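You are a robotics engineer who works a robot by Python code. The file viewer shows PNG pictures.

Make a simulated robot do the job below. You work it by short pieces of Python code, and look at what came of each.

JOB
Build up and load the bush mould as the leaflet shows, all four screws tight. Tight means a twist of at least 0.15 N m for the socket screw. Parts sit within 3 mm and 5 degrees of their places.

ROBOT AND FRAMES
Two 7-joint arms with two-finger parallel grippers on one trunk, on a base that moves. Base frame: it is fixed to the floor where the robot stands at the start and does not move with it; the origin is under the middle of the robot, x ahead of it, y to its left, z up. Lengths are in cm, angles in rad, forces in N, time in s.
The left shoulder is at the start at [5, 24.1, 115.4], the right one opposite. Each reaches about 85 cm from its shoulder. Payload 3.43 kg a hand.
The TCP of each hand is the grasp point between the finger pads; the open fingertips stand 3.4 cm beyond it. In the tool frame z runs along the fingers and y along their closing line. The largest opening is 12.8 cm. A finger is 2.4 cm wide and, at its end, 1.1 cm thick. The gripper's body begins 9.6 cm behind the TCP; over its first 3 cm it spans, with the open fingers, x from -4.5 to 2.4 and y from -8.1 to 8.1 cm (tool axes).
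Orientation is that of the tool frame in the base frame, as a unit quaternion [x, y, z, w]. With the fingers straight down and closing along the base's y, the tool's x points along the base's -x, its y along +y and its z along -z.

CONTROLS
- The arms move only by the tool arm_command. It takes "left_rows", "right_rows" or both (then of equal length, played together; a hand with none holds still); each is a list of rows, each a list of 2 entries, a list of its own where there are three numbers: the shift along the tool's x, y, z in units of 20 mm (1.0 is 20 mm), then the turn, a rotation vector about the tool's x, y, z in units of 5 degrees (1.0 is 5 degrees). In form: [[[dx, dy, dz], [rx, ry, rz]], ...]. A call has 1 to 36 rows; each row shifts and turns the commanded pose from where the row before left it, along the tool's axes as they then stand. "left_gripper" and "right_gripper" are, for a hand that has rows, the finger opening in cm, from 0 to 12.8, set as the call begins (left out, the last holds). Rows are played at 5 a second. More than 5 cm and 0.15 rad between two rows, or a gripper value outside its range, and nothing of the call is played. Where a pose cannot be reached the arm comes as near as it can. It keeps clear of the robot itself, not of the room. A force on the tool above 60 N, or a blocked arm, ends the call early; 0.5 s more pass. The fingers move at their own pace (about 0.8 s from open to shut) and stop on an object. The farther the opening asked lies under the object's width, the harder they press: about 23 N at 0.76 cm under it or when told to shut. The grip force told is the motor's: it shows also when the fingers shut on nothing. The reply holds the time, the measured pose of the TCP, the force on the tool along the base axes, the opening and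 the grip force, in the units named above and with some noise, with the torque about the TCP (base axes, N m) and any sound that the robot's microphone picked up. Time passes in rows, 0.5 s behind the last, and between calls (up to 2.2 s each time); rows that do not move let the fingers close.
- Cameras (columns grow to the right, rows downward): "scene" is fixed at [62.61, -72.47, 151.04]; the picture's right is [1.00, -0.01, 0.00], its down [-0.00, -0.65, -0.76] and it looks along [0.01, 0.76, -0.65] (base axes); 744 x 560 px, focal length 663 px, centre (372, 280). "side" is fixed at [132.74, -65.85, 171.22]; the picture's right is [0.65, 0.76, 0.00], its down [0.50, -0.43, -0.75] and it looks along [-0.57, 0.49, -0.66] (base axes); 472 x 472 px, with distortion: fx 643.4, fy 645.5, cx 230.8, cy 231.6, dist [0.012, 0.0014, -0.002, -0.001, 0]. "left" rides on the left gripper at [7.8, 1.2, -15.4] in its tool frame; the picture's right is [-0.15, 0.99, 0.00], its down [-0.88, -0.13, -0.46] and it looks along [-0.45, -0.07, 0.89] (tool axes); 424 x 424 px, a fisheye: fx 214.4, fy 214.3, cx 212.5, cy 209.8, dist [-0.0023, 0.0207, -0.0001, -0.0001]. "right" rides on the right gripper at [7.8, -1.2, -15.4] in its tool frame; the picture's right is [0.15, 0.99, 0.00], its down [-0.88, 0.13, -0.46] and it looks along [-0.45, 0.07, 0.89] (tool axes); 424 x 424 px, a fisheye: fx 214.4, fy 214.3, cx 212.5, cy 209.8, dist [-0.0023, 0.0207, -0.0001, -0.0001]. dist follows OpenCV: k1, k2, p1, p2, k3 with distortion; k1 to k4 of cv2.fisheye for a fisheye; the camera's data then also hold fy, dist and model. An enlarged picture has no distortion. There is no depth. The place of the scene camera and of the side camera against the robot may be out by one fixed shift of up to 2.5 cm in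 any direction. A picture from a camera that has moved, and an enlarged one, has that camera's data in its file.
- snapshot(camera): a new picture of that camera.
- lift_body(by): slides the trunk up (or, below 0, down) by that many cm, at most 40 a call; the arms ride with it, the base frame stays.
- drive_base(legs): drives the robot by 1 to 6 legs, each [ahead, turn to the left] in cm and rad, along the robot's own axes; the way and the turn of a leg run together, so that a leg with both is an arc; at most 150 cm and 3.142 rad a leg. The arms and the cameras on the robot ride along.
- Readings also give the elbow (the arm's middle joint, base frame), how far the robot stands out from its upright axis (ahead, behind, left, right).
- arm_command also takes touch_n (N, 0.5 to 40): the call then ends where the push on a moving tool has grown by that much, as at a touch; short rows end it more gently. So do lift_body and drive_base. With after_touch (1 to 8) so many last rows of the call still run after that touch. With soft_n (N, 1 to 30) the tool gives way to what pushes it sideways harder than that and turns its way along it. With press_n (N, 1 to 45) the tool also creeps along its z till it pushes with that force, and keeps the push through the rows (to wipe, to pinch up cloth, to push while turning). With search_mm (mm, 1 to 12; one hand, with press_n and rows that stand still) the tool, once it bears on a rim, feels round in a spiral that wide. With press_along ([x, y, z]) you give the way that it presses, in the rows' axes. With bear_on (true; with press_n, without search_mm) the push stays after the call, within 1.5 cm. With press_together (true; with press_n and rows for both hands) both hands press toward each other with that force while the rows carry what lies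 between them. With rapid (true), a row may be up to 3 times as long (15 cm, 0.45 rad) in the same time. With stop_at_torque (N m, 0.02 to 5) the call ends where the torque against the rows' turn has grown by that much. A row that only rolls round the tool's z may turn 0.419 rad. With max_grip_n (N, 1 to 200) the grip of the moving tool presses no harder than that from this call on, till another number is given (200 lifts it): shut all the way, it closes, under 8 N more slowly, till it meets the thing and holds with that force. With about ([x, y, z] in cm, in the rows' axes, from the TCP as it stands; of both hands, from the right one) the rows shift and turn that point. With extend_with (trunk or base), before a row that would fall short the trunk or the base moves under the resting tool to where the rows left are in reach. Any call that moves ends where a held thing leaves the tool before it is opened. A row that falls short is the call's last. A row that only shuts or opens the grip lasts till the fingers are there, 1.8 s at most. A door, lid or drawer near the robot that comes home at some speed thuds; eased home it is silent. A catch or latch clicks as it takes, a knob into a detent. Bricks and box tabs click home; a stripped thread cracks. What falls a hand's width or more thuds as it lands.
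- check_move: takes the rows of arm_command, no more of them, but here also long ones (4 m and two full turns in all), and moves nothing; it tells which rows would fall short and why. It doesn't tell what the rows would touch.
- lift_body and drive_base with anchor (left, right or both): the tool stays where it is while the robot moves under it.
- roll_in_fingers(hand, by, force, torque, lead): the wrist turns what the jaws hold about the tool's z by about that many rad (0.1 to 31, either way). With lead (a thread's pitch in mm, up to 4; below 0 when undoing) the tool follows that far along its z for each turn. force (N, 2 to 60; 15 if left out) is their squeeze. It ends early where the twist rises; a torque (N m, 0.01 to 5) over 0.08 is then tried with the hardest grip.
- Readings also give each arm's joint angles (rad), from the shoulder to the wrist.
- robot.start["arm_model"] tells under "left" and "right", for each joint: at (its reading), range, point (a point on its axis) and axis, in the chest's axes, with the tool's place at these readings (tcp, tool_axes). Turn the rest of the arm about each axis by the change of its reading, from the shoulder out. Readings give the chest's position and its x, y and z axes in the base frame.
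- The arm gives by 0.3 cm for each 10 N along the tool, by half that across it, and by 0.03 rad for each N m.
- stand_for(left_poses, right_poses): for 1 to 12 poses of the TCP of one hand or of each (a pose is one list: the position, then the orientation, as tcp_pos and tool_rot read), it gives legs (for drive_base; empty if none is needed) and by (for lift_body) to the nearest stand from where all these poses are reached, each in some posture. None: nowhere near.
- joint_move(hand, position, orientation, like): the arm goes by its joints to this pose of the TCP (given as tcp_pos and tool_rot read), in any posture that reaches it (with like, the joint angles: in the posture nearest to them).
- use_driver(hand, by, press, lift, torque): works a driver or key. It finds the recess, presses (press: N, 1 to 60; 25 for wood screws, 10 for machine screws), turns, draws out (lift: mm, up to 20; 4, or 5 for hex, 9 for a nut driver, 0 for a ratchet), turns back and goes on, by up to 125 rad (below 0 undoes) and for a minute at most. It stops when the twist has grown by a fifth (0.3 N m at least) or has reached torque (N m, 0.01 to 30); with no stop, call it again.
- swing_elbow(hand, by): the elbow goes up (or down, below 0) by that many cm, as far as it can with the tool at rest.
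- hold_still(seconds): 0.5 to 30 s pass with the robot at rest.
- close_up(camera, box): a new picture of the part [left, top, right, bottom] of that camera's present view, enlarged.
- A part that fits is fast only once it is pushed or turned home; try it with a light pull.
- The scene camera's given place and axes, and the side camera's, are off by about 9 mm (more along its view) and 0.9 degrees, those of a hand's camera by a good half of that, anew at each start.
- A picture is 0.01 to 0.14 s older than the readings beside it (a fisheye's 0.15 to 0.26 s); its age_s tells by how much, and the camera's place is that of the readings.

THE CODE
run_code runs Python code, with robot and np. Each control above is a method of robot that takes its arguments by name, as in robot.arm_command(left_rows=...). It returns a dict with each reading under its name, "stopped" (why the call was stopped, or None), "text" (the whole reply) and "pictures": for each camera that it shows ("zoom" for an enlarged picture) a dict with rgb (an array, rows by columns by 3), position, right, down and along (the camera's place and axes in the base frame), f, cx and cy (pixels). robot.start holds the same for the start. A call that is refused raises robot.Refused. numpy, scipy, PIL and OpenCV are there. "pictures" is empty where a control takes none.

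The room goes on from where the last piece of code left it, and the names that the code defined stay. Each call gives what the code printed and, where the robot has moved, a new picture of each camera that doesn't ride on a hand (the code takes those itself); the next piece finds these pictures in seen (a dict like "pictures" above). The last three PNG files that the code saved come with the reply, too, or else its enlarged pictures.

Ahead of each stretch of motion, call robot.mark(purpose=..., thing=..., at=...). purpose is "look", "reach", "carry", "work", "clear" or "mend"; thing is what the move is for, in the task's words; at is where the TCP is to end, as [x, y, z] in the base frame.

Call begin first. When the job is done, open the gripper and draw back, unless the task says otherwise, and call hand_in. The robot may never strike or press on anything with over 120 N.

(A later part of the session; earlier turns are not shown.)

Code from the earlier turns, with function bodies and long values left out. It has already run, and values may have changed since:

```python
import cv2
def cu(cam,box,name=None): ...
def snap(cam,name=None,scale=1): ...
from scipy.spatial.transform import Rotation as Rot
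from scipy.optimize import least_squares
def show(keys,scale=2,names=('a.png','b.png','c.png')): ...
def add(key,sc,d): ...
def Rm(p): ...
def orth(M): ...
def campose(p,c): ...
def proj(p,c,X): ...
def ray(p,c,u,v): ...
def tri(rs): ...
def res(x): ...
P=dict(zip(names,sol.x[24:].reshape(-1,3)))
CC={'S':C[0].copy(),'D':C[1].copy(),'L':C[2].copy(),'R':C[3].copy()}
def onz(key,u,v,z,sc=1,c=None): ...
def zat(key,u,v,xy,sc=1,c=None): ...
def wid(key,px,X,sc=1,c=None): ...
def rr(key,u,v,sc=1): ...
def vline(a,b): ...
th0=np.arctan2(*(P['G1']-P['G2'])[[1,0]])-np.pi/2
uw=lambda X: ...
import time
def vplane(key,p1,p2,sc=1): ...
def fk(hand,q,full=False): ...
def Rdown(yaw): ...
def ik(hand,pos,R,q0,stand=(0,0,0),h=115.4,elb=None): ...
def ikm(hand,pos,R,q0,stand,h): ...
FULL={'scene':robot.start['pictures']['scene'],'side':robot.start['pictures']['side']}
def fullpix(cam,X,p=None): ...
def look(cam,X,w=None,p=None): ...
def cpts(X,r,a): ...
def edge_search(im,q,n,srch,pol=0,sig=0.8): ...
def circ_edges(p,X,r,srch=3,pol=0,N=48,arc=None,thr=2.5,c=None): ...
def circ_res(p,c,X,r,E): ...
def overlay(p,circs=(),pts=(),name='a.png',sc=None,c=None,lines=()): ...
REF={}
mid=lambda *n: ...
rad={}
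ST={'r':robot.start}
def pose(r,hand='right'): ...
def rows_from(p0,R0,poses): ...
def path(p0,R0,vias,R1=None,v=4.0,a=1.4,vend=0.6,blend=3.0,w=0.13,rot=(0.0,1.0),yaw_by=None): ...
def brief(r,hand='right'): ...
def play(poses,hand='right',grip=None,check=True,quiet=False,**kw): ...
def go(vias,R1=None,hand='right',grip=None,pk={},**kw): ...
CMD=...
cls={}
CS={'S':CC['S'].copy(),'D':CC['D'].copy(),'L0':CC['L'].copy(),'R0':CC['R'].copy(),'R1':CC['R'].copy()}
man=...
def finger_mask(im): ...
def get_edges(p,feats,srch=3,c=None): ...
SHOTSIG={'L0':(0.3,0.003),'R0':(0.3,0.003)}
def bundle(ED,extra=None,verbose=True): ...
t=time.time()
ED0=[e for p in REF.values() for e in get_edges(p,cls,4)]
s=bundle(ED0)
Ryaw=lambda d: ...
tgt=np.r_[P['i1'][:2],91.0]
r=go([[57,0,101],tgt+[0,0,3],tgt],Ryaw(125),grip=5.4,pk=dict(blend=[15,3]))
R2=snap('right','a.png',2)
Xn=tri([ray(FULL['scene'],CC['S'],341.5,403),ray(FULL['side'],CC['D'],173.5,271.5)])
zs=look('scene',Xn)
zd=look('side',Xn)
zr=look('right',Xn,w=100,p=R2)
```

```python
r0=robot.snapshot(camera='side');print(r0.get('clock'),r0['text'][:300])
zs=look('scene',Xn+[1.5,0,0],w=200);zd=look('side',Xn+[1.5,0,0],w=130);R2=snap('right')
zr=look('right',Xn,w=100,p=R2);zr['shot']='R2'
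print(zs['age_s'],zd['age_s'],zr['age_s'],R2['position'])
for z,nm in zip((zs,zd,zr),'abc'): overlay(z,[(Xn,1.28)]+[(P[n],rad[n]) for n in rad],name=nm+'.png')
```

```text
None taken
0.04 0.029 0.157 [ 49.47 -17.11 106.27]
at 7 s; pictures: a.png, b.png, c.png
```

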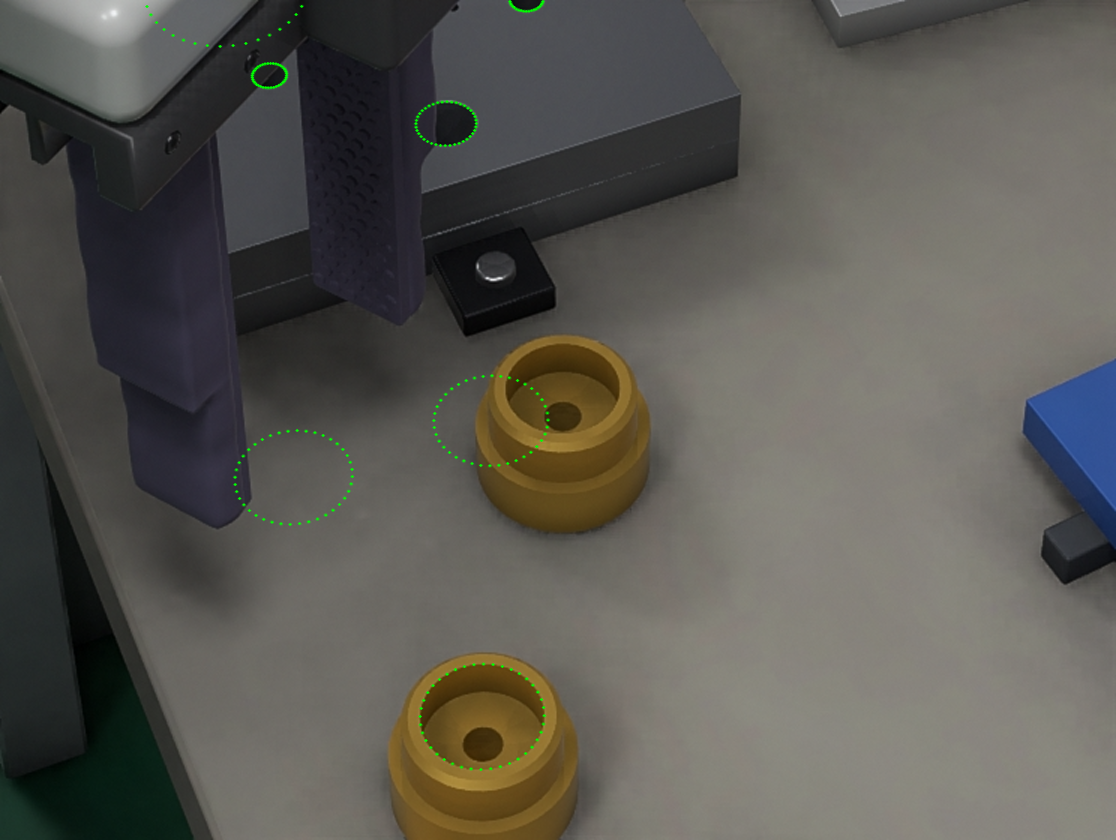

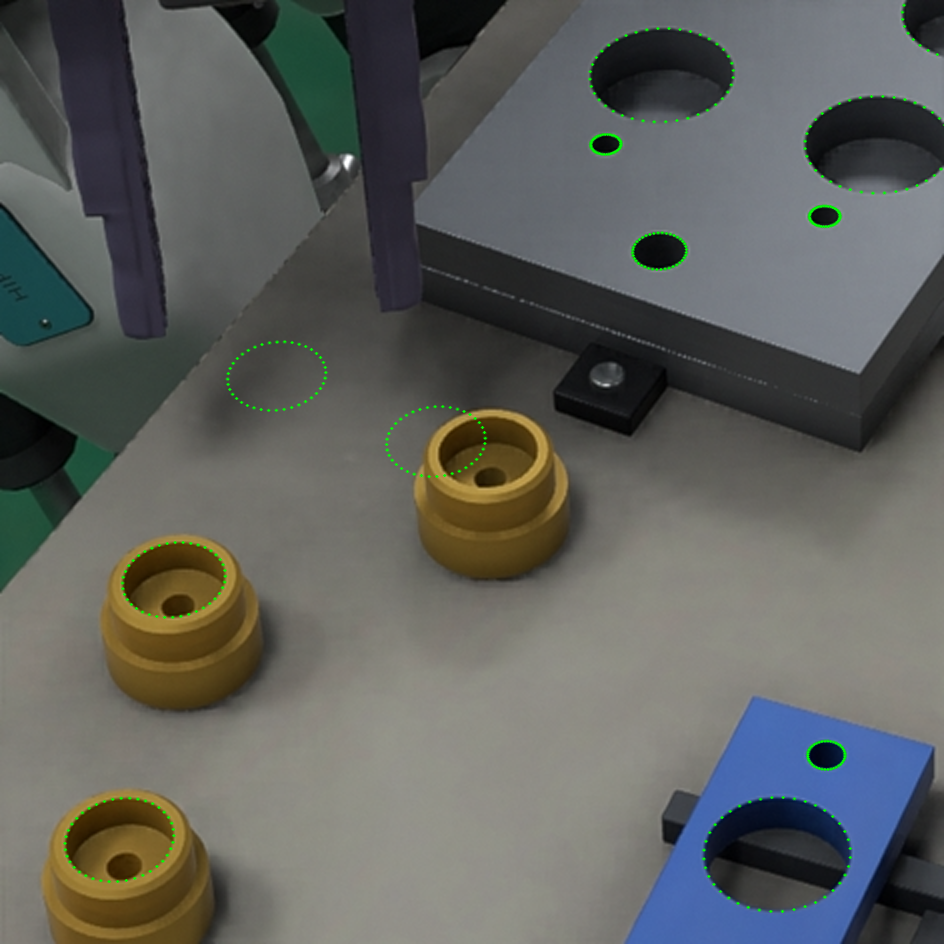

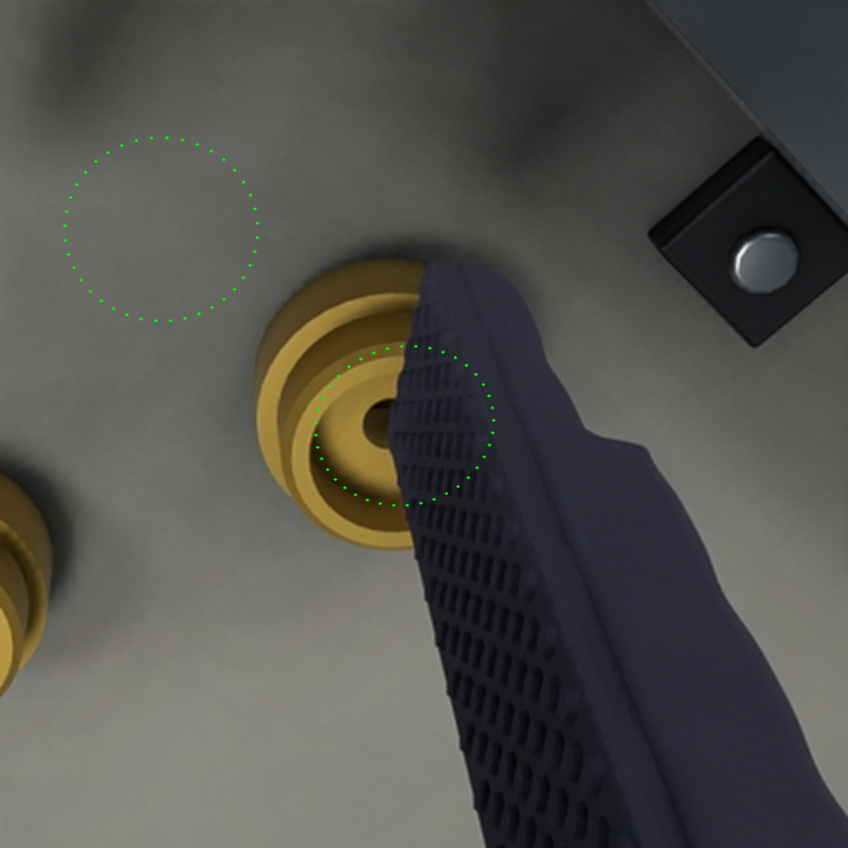

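```python
robot.mark(purpose='look',thing='wait for the sliding brass insert to stop',at=[56.5,-20.4,91.0])
r=robot.hold_still(seconds=1.0);brief(r);print([l for l in r['text'].split('\n') if 'sound' in l.lower() or 'heard' in l.lower()])
R2=snap('right','a.png',2)
```

```text
t 8.5 stop None pos [ 56.61 -20.37  90.94] yaw 147.95 tilt [0.06 0.22] F [-0.1, 0.0, -0.7] T [0.0, 0.03, 0.0] gap 5.37 0.1
   q [1.62, 2.023, -1.63, 2.279, -1.595, 1.569, -1.674] elbow [36.25, -42.8, 114.57] chest [9.76, 3.28, 115.25]
[]
at 8 s; pictures: scene, side, a.png
```

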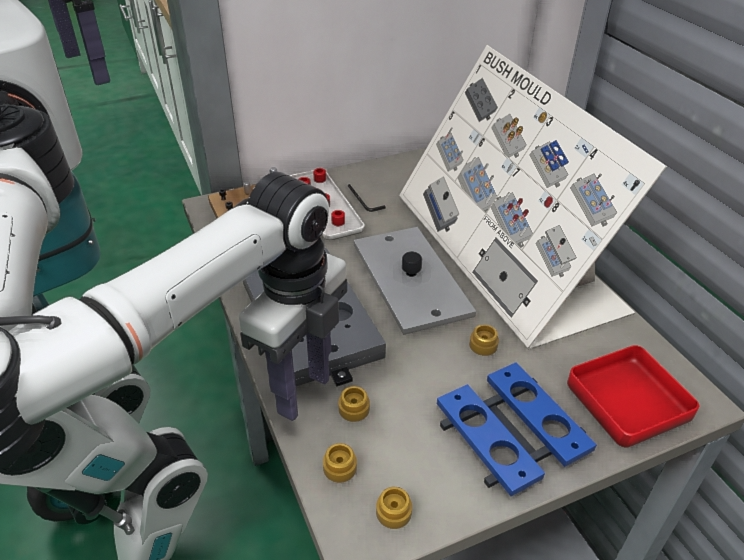

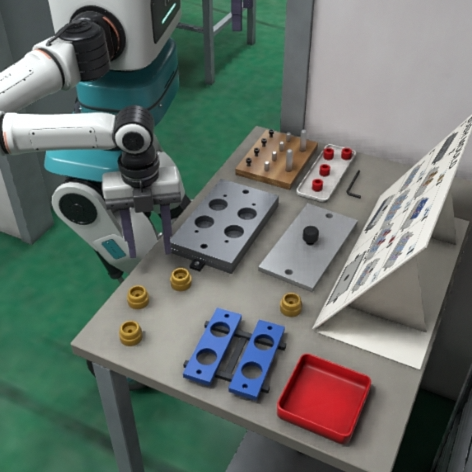

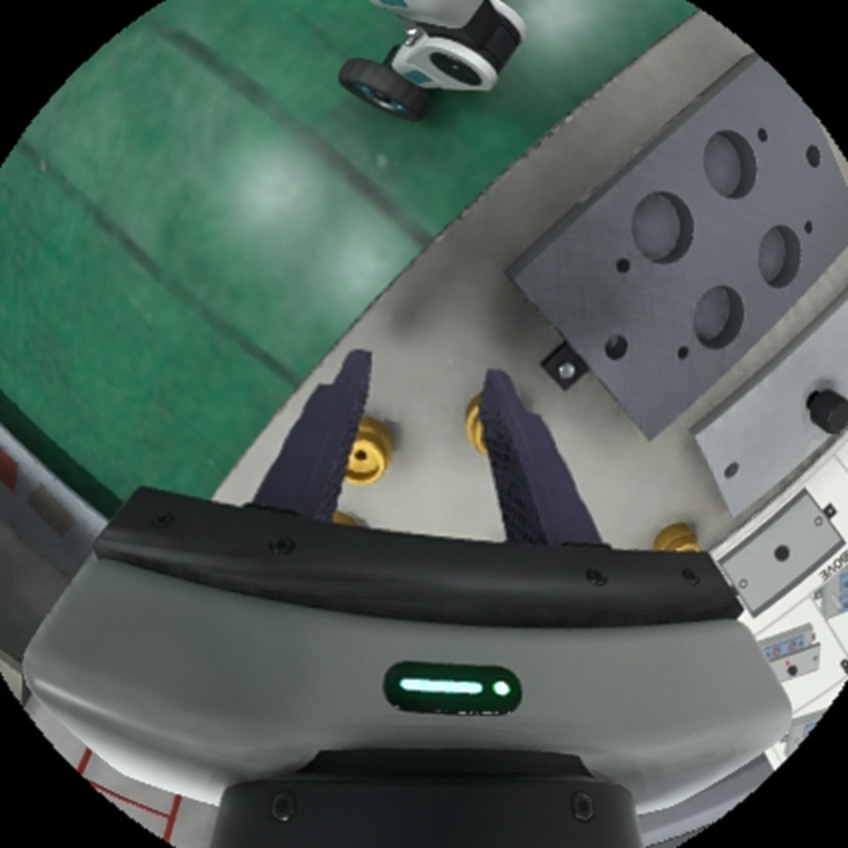

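```python
def locate(n,X0,pics,r,srchs=(14,5,2.5),pol=0,fixz=True,arc=None,N=40):
    X=np.array(X0,float)
    for sr in srchs:
        Es=[]
        for p in pics:
            c=CS[p['shot']];E=circ_edges(p,X,r,sr,pol,N=N,arc=arc,c=c)
            if p['k'] in 'LR' and len(E['a']):
                fm=finger_mask(p['rgb']);H,Wd=fm.shape
                ok=~fm[np.clip(E['q'][:,1].astype(int),0,H-1),np.clip(E['q'][:,0].astype(int),0,Wd-1)];E={k:v[ok] for k,v in E.items()}
            if len(E['a'])>3: Es.append((p,c,E))
        z0=X[2]
        f=lambda x:np.r_[np.concatenate([circ_res(p,c,x,r,E) for p,c,E in Es]),(x[2]-z0)*(1000 if fixz else 0.3)]
        s=least_squares(f,X,loss='cauchy',f_scale=max(0.5,sr/5));X=s.x
    e=np.abs(s.fun[:-1]);print('locate',n,X,'n',len(e),'inl',(e<1).mean().round(2),'med',np.median(e).round(2))
    return X
def fixed(X,w=None):
    a=look('scene',X,w);a['shot']='S';b=look('side',X,w);b['shot']='D';return [a,b]
def pnp(pics,feats,shot,srchs=(12,5,2.5),c0=None):
    c=(CC['R'] if c0 is None else c0).copy()
    for sr in srchs:
        ED=[e for p in pics for e in get_edges(p,feats,sr,c)]
        f=lambda c:np.r_[np.concatenate([circ_res(p,c,P[n],rad[n],E) for p,n,E in ED]),(c-CC['R'])/np.r_[[0.3]*3,[0.001]*3]]
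        s=least_squares(f,c,loss='cauchy',f_scale=max(0.5,sr/5),x_scale=[1,1,1,.05,.05,.05]);c=s.x
    e=np.abs(s.fun[:-6]);CS[shot]=c
    print('pnp',shot,c[:3],c[3:]*1000,'n',len(e),'inl',(e<1).mean().round(2),'med',np.median(e).round(2))
    return ED
Xn=onz(zs,564/1.5,374/1.5,P['i2'][2],c=CC['S']);fx=fixed(Xn)
cls['i1b']=cls['i1'];rad['i1b']=rad['i1'];P['i1b']=locate('i1',Xn,fx,rad['i1'],(6,2.5))
basef=[n for n in cls if cls[n][0]=='base']
pics=[look('right',X,w=110,p=R2) for X in (mid('cA2','G2'),mid('cB2','G2'),mid('cA1','cB1'))]+[look('right',P['i2'],w=80,p=R2),look('right',P['lH2'],w=70,p=R2)]
for p in pics:p['shot']='R2'
ED2=pnp(pics,basef+['i2','lH2'],'R2')
REF2=pics
tip=look('right',pose(r)[0]-[0,0,3.4],w=100,p=R2);tip['shot']='R2'
tipS,tipD=fixed(pose(r)[0]-[0,0,3.4]);rtip=r
overlay(pics[0],[(P[n],rad[n]) for n in rad],name='a.png',c=CS['R2']);overlay(pics[2],[(P[n],rad[n]) for n in rad],name='b.png',c=CS['R2']);overlay(fx[0],[(P[n],rad[n]) for n in rad],name='c.png')
```

```text
locate i1 [ 62.352 -17.607  85.134] n 44 inl 0.55 med 0.92
pnp R2 [-0.13  -0.012 -0.727] [-5.532 -2.764 -4.594] n 661 inl 1.0 med 0.12
at 8 s; pictures: a.png, b.png, c.png
```

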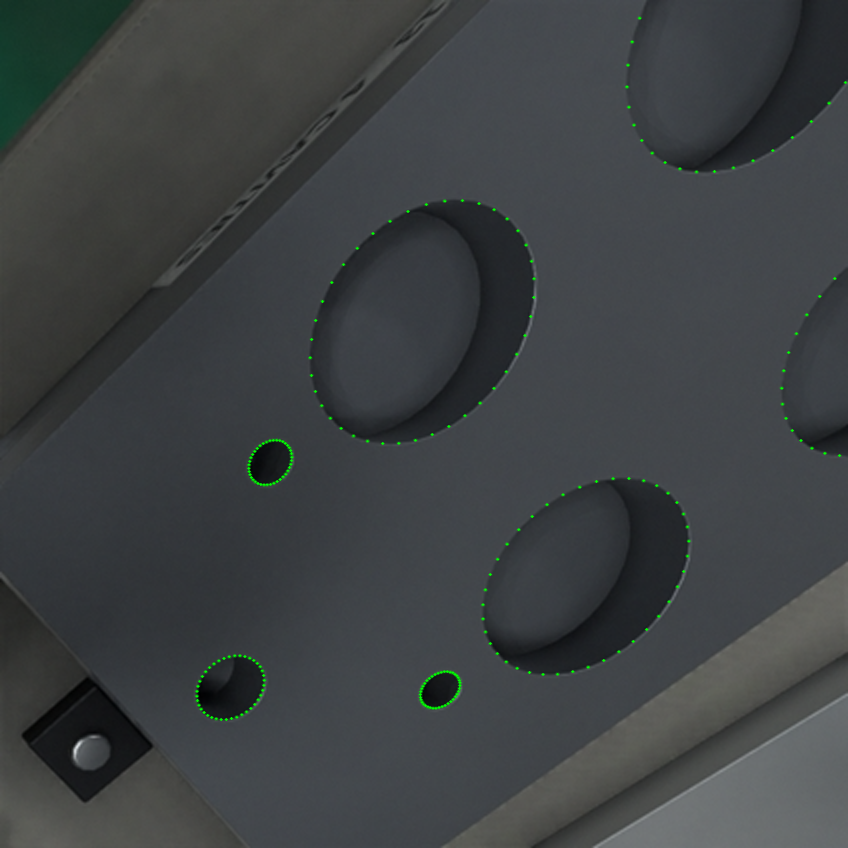

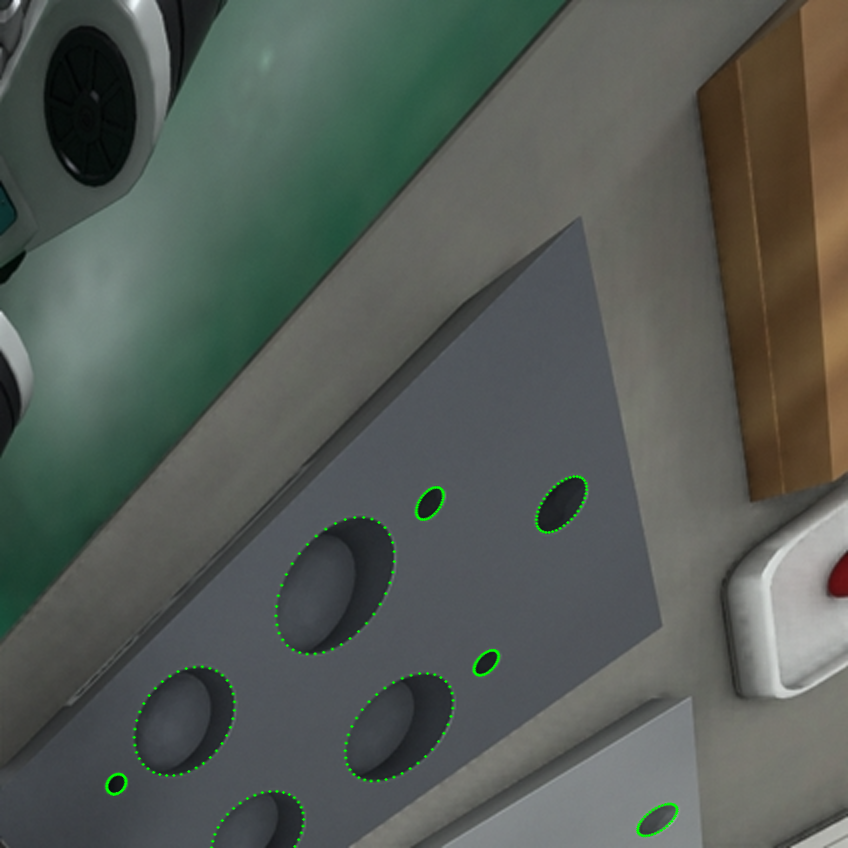

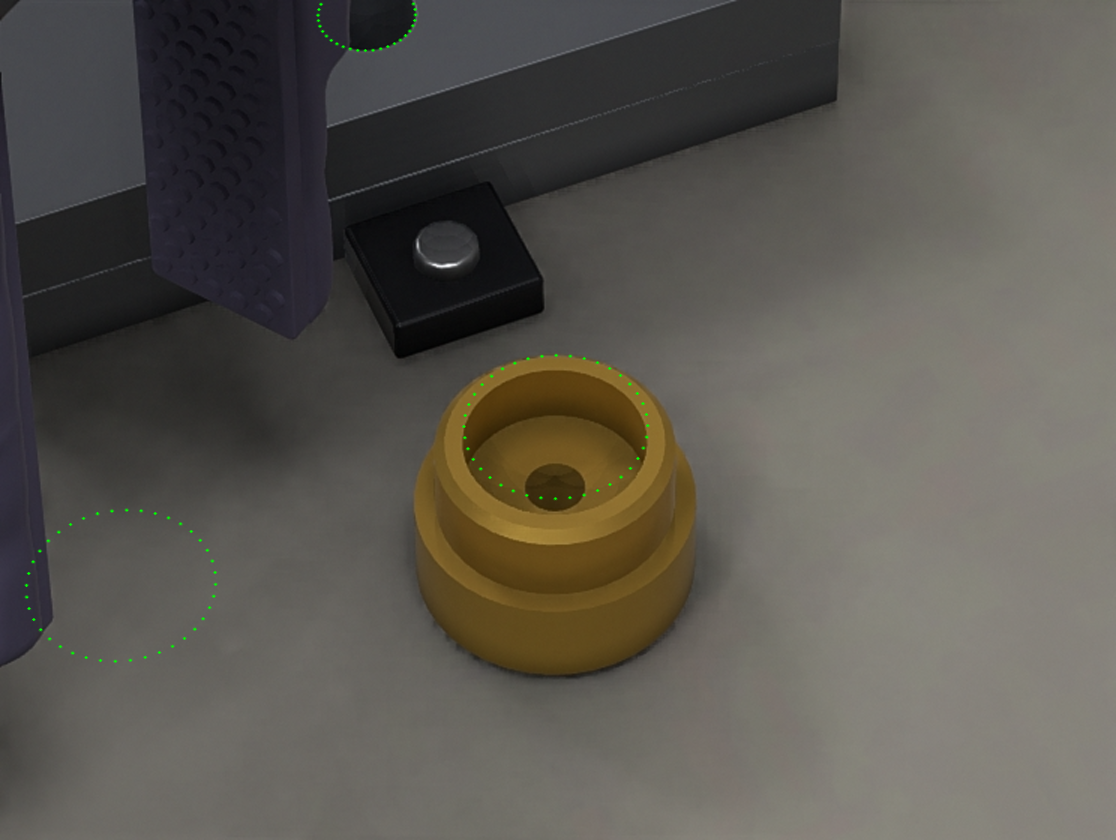

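```python
Xn=onz(fx[0],556/1.5,442/1.5,P['i2'][2],c=CC['S']);P['i1b']=locate('i1',Xn,fx,rad['i1'],(4,2.5),pol=1)
def alled():
    ED=[e for p in REF.values() for e in get_edges(p,[n for n in cls if n!='i1b'],2.5)]
    ED+=[e for p in REF2 for e in get_edges(p,basef+['i2','lH2'],2.5)]
    ED+=[e for p in fx for e in get_edges(p,['i1b'],2.5)]
    return ED
ED0=alled();s=bundle(ED0);print(s.nfev,s.cost,np.linalg.norm(P['G1']-P['G2']),P['G1'],P['G2'])
s=bundle(ED0,verbose=False);print(s.nfev,s.cost,np.linalg.norm(P['G1']-P['G2']),P['G1'],P['G2'])
show([tip,tipS,tipD])
```

```text
locate i1 [ 62.337 -17.882  85.134] n 77 inl 0.99 med 0.11
edges 7966 median px 0.12424289590245396
D [ 0.588  1.201 -1.285] [-0.833 -1.6    7.711]
L0 [0.047 0.222 0.758] [3.978 4.876 1.968]
R0 [-0.4    0.305 -0.279] [-5.034 -4.434 -7.059]
R1 [-0.213  0.376 -0.224] [-4.464 -2.722 -7.569]
R2 [-0.227  0.383 -0.257] [-4.644 -2.288 -6.538]
S [0.958 0.524 0.395] [ 0.738 14.447 -4.4  ]
hand L [0.027 0.128 0.437] [3.183 3.901 1.575]
hand R [-0.22   0.376 -0.239] [-4.537 -2.539 -7.008]
{'rbore': np.float64(3.528), 'rhole': np.float64(0.917), 'ghole': np.float64(1.467), 'pocket': np.float64(4.076), 'ibore': np.float64(2.597), 'lhole': np.float64(1.554), 'redid': np.float64(1.308), 'shead': np.float64(1.298), 'shole': np.float64(0.842)} {'ret': np.float64(84.036), 'base': np.float64(84.836), 'ins': np.float64(84.659), 'lid': np.float64(83.023), 'red': np.float64(84.308), 'scr': np.float64(85.42)}
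11 102.41336057117228 19.302976795662534 [52.545  7.688 84.836] [ 60.052 -10.096  84.836]
2 102.41335999253307 19.302974197158203 [52.545  7.688 84.836] [ 60.052 -10.096  84.836]
at 8 s; pictures: a.png, b.png, c.png
```

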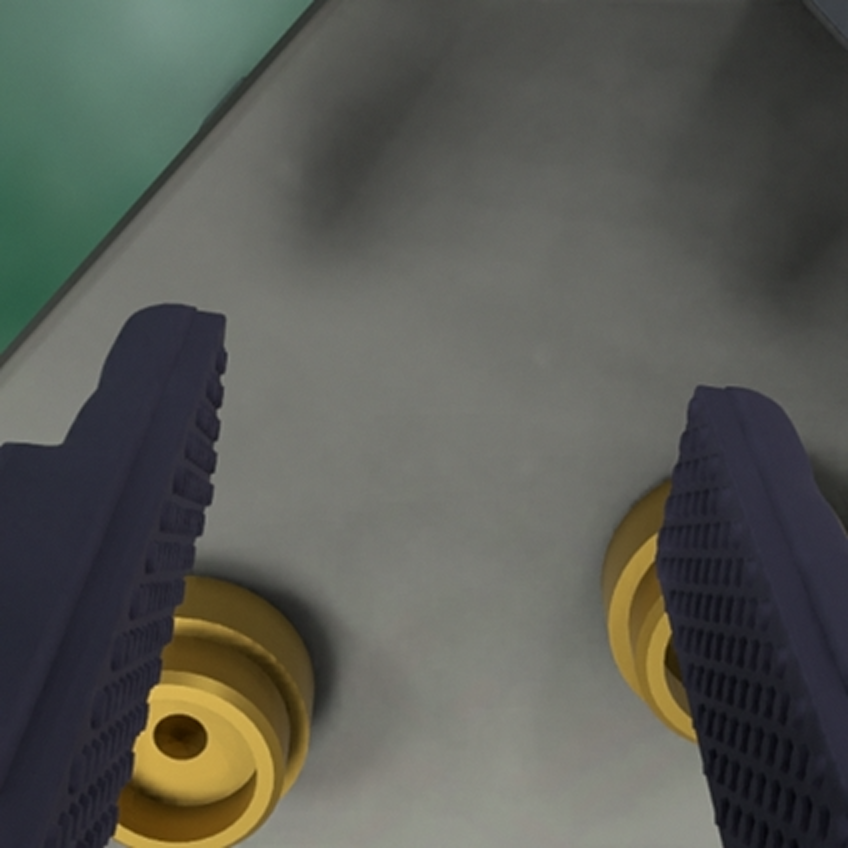

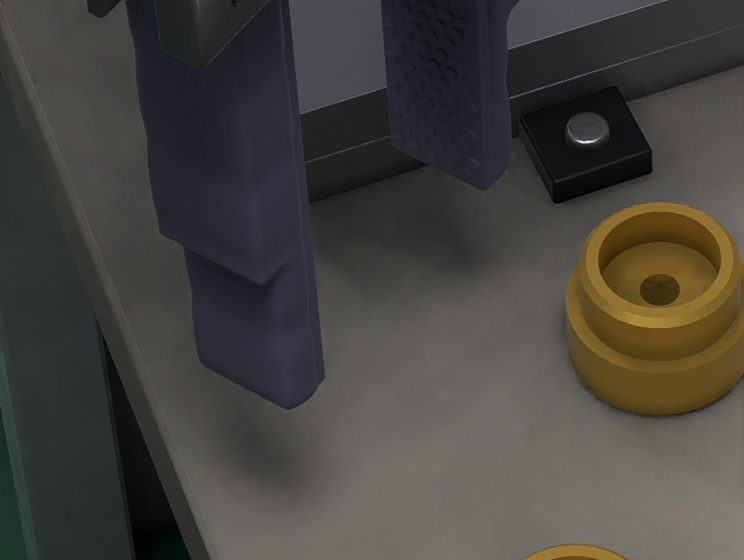

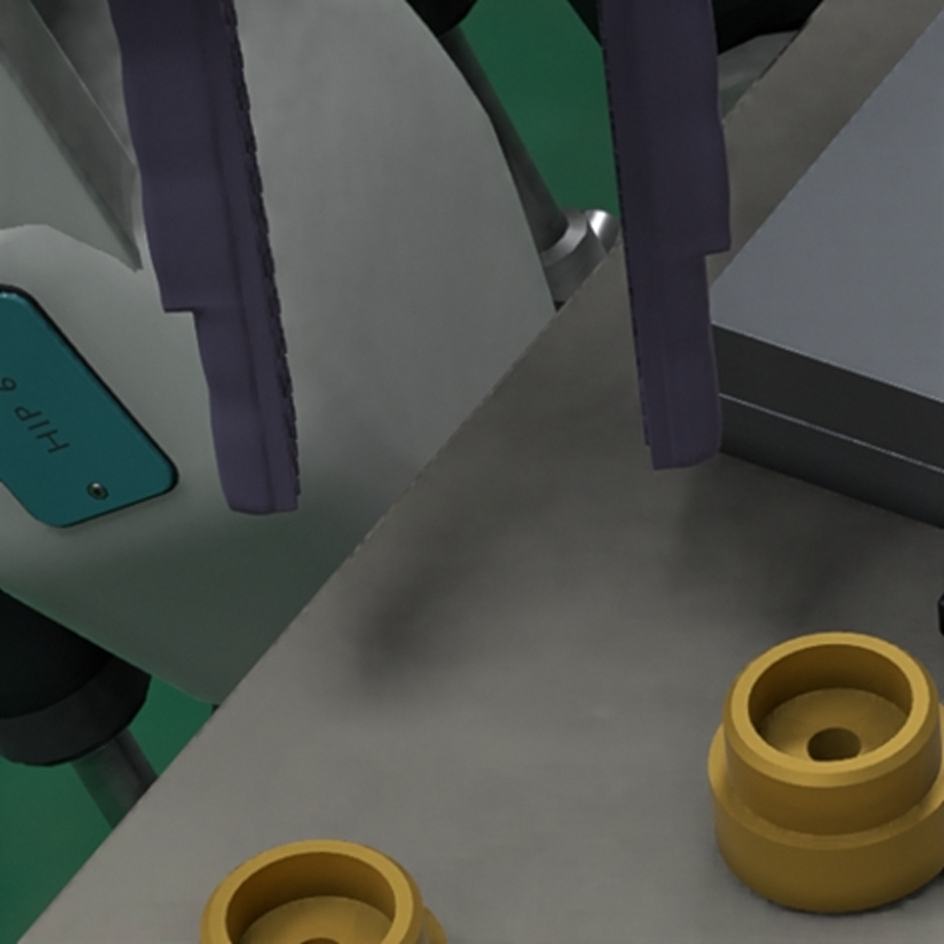

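```python
SHOTSIG.update({'R1':(0.15,0.002),'R2':(0.1,0.002)})
scale=lambda cs,h,X:np.array([(np.linalg.norm(X['G1']-X['G2'])-19.2)/0.002])
s=bundle(ED0,scale);print(P['G1'],P['G2'])
def rp(p,u,v,sc=1): return ray(p,CS[p['shot']],(u+.5)/sc,(v+.5)/sc)
def trid(rs):
    X=tri(rs);return X,[round(float(np.linalg.norm(np.cross(X-o,d))),3) for o,d in rs]
pT,RT=pose(rtip)
for nm,rs in [('+y,-x',[rp(tip,657,562,2),rp(tipS,486,190),rp(tipD,654,468,2)]),('+y,+x',[rp(tip,695,386,2),rp(tipS,392,146)]),('-y,-x',[rp(tipS,324,381),rp(tipD,297,510,2)])]:
    X,d=trid(rs);print(nm,(X-pT)@RT,d)
o,d=rp(tip,226,315,2);print('cam',(o-pT)@RT,d@RT)
```

```text
edges 7966 median px 0.12297472709021533
D [ 0.467  0.91  -0.607] [-0.959 -1.714  7.879]
L0 [-0.087  0.155  0.736] [3.607 5.109 2.142]
R0 [-0.313  0.233 -0.29 ] [-5.382 -4.651 -6.863]
R1 [-0.136  0.229 -0.262] [-5.163 -3.441 -7.718]
R2 [-0.217  0.223 -0.424] [-5.157 -2.109 -6.073]
S [0.679 0.37  0.769] [ 0.578 14.713 -4.393]
hand L [-0.05   0.089  0.424] [2.886 4.087 1.713]
hand R [-0.191  0.215 -0.35 ] [-4.974 -2.981 -6.59 ]
{'rbore': np.float64(3.51), 'rhole': np.float64(0.913), 'ghole': np.float64(1.459), 'pocket': np.float64(4.054), 'ibore': np.float64(2.584), 'lhole': np.float64(1.546), 'redid': np.float64(1.301), 'shead': np.float64(1.29), 'shole': np.float64(0.838)} {'ret': np.float64(84.238), 'base': np.float64(85.033), 'ins': np.float64(84.858), 'lid': np.float64(83.232), 'red': np.float64(84.509), 'scr': np.float64(85.616)}
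[52.353  7.652 85.033] [ 59.818 -10.037  85.033]
+y,-x [-1.237  2.827  3.237] [0.014, 0.011, 0.01]
+y,+x [1.082 2.802 3.278] [0.005, 0.005]
-y,-x [-1.217 -2.758  3.315] [0.028, 0.028]
cam [  7.767  -1.171 -15.814] [-0.329 -0.077  0.941]
at 8 s; pictures: none, as the robot has not moved
```

```python
o,Rc=campose(tip,CS['R2'])
tipW=pT+RT@np.array([-0.07,0.03,3.28]);tipC=Rc.T@(tipW-o);Rct=Rc.T@RT
def truepose(p):
    o,Rc=campose(p,CS[p['shot']]);R=Rc@Rct;return o+Rc@tipC-3.4*R[:,2],R
print(truepose(tip)[0]-CMD['right'][0])
th0=np.arctan2(*(P['G1']-P['G2'])[[1,0]])-np.pi/2;print(np.degrees(th0))
U=np.array([np.cos(th0),np.sin(th0)]);W=np.array([-np.sin(th0),np.cos(th0)])
def fit_zr(xy,z,r,pics,arc,srchs=(4,2),pol=0,fixr=False):
    x=np.array([z,r])
    for sr in srchs:
        Es=[(p,circ_edges(p,np.r_[xy[:2],x[0]],x[1],sr,pol,N=40,arc=arc,c=CS[p['shot']],thr=1.5)) for p in pics]
        s=least_squares(lambda x:np.r_[np.concatenate([circ_res(p,CS[p['shot']],np.r_[xy[:2],x[0]],x[1],E) for p,E in Es]),(x[1]-r)*(1000 if fixr else 0)],x,loss='cauchy',f_scale=0.5);x=s.x
    return x.round(3),len(s.fun),np.median(np.abs(s.fun)).round(2)
zi=P['i1b'][2];zb=P['G1'][2]
print('flange top',fit_zr(P['i1b'],zi-1.17,2.0,fx,(-105,105)))
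print('neck foot',fit_zr(P['i1b'],zi-1.17,1.7,fx,(-70,70)))
print('neck chamfer',fit_zr(P['i1b'],zi-0.15,1.7,fx,(-85,85)))
print('flange foot',fit_zr(P['i1b'],zi-2.65,2.0,fx,(-85,85),(6,2)))
print('floor',fit_zr(P['i1b'],zi-1.0,1.29,fx,(130,230),fixr=True))
print('floor hole',fit_zr(P['i1b'],zi-1.0,0.41,fx,None))
print('pocket floor',fit_zr(P['cB2'],zb-1.6,2.027,[REF['Sb2'],REF['Db2']],(130,230),(6,2),fixr=True), zb,zi)
for k in ('Sb2','Db2'): print(REF[k]['shot'])
overlay(fx[0],[(P['i1b']-[0,0,1.17],2.0),(P['i1b']-[0,0,2.77],2.0)],name='a.png',sc=2)
```

```text
[ 0.234 -0.046  0.06 ]
22.877860188558458
flange top (array([83.62 ,  1.994]), 80, np.float64(0.09))
neck foot (array([83.624,  1.695]), 77, np.float64(0.14))
neck chamfer (array([84.705,  1.693]), 78, np.float64(0.15))
flange foot (array([82.067,  1.97 ]), 74, np.float64(0.46))
floor (array([83.871,  1.29 ]), 81, np.float64(0.05))
floor hole (array([83.862,  0.423]), 74, np.float64(0.08))
pocket floor (array([83.466,  2.027]), 80, np.float64(0.12)) 85.03345384573565 84.85770387776572
S
D
at 8 s; pictures: a.png
```

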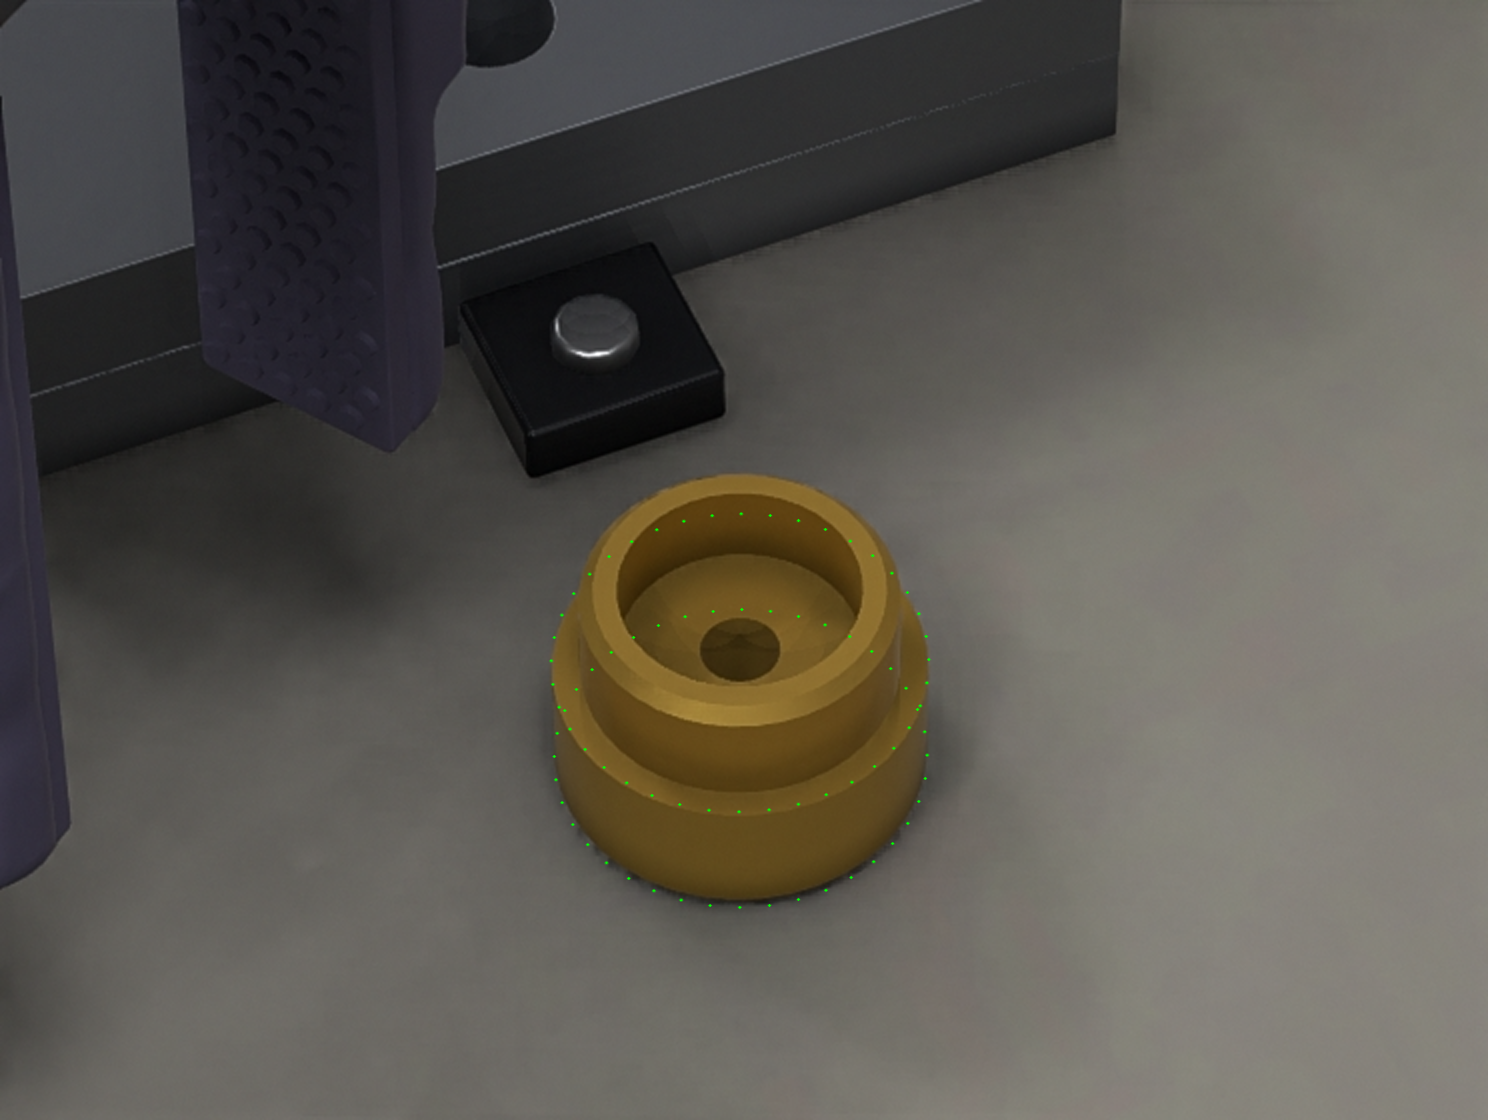

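```python
OFF=truepose(tip)[0]-CMD['right'][0]
CC['R']=CS['R2'].copy()
ZI=P['i1b'][2];ZB=P['G1'][2]
def cmdof(X): return np.array(X,float)-OFF
g=cmdof(np.r_[P['i1b'][:2],ZI-1.0+3.4])
robot.mark(purpose='reach',thing='first brass cavity insert',at=list(map(float,g)))
r=go([g+[0,0,3.0],g],Ryaw(125),pk=dict(blend=2.2,v=2.5,a=0.9,vend=0.4))
NS=[3];OFFS=[]
def handshot(Xs,feats,w=110,upd=True,c0=None):
    global OFF
    p=snap('right');sh='R%d'%NS[0];NS[0]+=1
    pics=[]
    for X in Xs:
        z=look('right',X,w=w,p=p);z['shot']=sh;pics.append(z)
    ED=pnp(pics,feats,sh,c0=c0);T,R=truepose(pics[0]);off=T-CMD['right'][0]
    print('  true',T,'off',off,'true-read',T-pose(ST['r'])[0],'rot err',np.degrees(Rot.from_matrix(R@CMD['right'][1].T).as_rotvec()).round(2))
    OFFS.append((sh,CMD['right'][0].copy(),CMD['right'][1].copy(),off,Rot.from_matrix(R@CMD['right'][1].T).as_rotvec()))
    if upd: OFF=off
    return p,sh,pics,T,R
p,sh,pics,T,R=handshot([mid('cA2','G2'),mid('cB2','G2'),mid('cA1','cB1')],basef)
z=look('right',P['i1b'],w=90,p=p);z['shot']=sh
X=locate('i1',P['i1b'],[z],rad['i1'],(8,2.5),pol=1);print((X-T)@R)
overlay(z,[(X,rad['i1'])],c=CS[sh],name='a.png')
```

```text
t 10.1 stop None pos [ 62.5  -18.1   87.27] yaw 147.95 tilt [0.06 0.22] F [0.2, 0.6, 0.2] T [0.01, 0.01, -0.06] gap 5.37 0.0
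   q [1.541, 1.803, -1.7, 2.059, -1.639, 1.426, -1.67] elbow [42.54, -40.22, 115.27] chest [9.76, 3.28, 115.25]
pnp R3 [-0.208  0.295 -0.395] [-6.354 -2.144 -4.545] n 493 inl 1.0 med 0.12
  true [ 62.686 -18.126  87.353] off [ 0.24  -0.091  0.155] true-read [ 0.186 -0.026  0.083] rot err [ 0.27 -0.05  0.05]
locate i1 [ 62.678 -18.058  84.858] n 28 inl 1.0 med 0.04
[0.038 0.042 2.495]
at 10 s; pictures: scene, side, a.png
```

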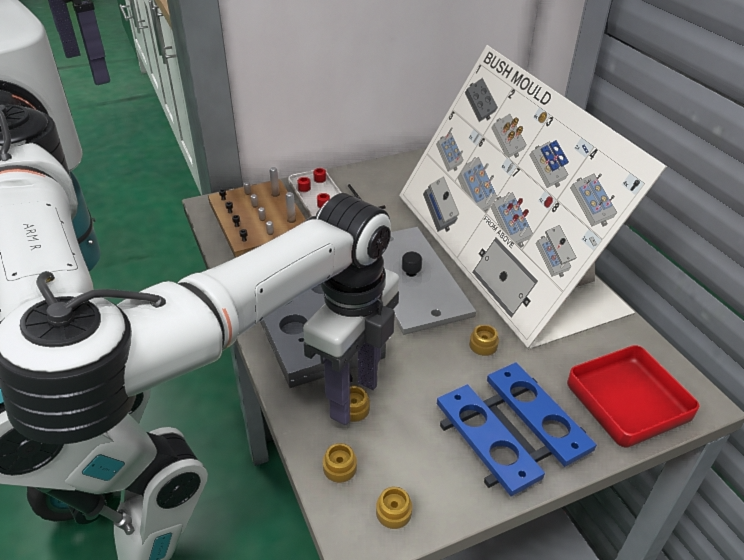

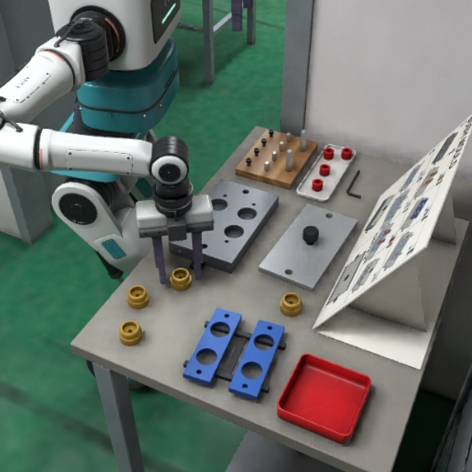

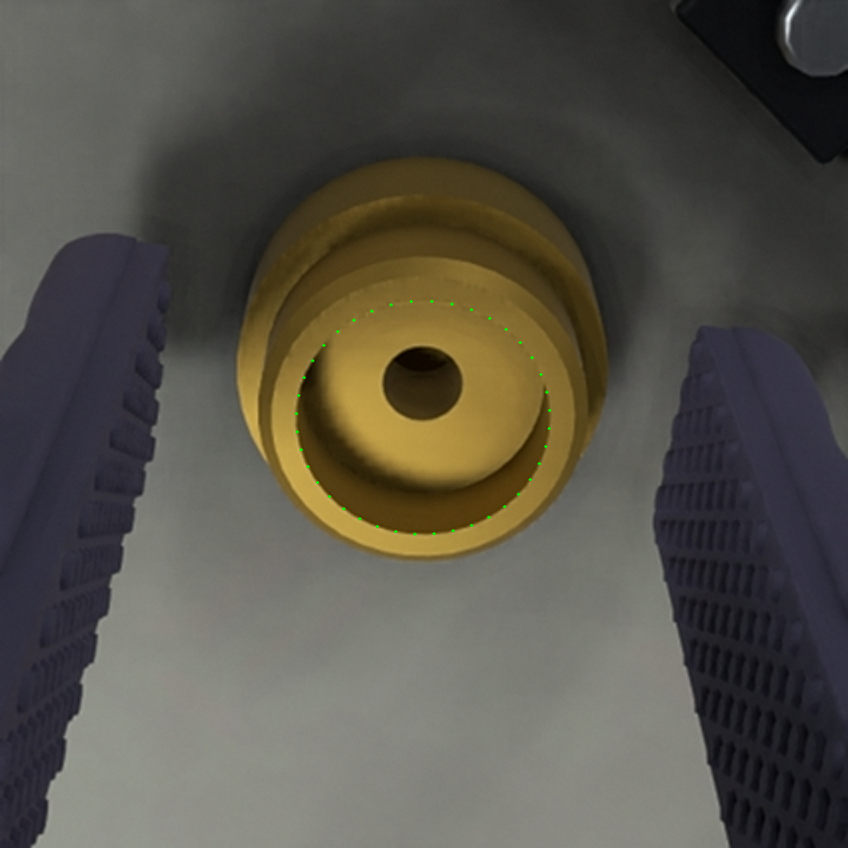

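```python
def grip_and_go(vias,R1=None,grip=0.0,pk={},pre=None,**kw):
    p0,R0=CMD['right'];first=[(p0,R0)] if pre is None else pre
    return play(first+path(*first[-1],vias,R1,**pk),grip=grip,**kw)
held=(X-T)@R;held[1]=0
h=cmdof(np.r_[P['cB1'][:2],ZB+0.4+2.8]-Ryaw(125)@held)
c0=CMD['right'][0]
robot.mark(purpose='carry',thing='first brass cavity insert to its pocket',at=list(map(float,h-[0,0,2])))
r=grip_and_go([np.r_[c0[:2],h[2]+1.8],h+[0,0,1.8],h],Ryaw(125),pk=dict(blend=[2.0,1.6],vend=0.4))
p,sh,pics,T,R=handshot([mid('cA1','G1'),mid('cA2','cB2'),P['cB1']],[n for n in basef if n!='cB1'])
z=look('right',T+R@held,w=90,p=p);z['shot']=sh
X=locate('held',T+R@held,[z],rad['i1'],(8,2.5),pol=1);print((X-T)@R, X-P['cB1'])
overlay(z,[(X,rad['i1']),(P['cB1'],2.027),(X-[0,0,2.8],2.0)],c=CS[sh],name='a.png')
fx2=fixed(X-[0,0,1.5]);overlay(fx2[1],[(X,rad['i1']),(P['cB1'],2.027),(X-[0,0,2.8],2.0)],name='b.png');overlay(fx2[0],[(X,rad['i1']),(P['cB1'],2.027),(X-[0,0,2.8],2.0)],name='c.png')
```

```text
t 13.3 stop None pos [57.79  3.09 90.38] yaw 147.84 tilt [0. 0.] F [0.3, -0.4, -1.7] T [-0.01, 0.03, -0.01] gap 3.34 23.1
   q [1.609, 1.183, -1.662, 2.114, -1.588, 1.515, -1.0] elbow [55.94, -26.75, 115.87] chest [9.77, 3.24, 115.43]
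pnp R4 [-0.192  0.246 -0.372] [-5.527 -2.14  -4.756] n 270 inl 0.9 med 0.26
  true [58.001  3.047 90.634] off [ 0.199 -0.003  0.06 ] true-read [ 0.211 -0.043  0.254] rot err [ 0.06 -0.07 -0.02]
locate held [58.066  3.037 88.139] n 38 inl 0.95 med 0.5
[-0.059  0.023  2.495] [0.057 0.057 3.105]
at 13 s; pictures: scene, side, a.png, b.png, c.png
```

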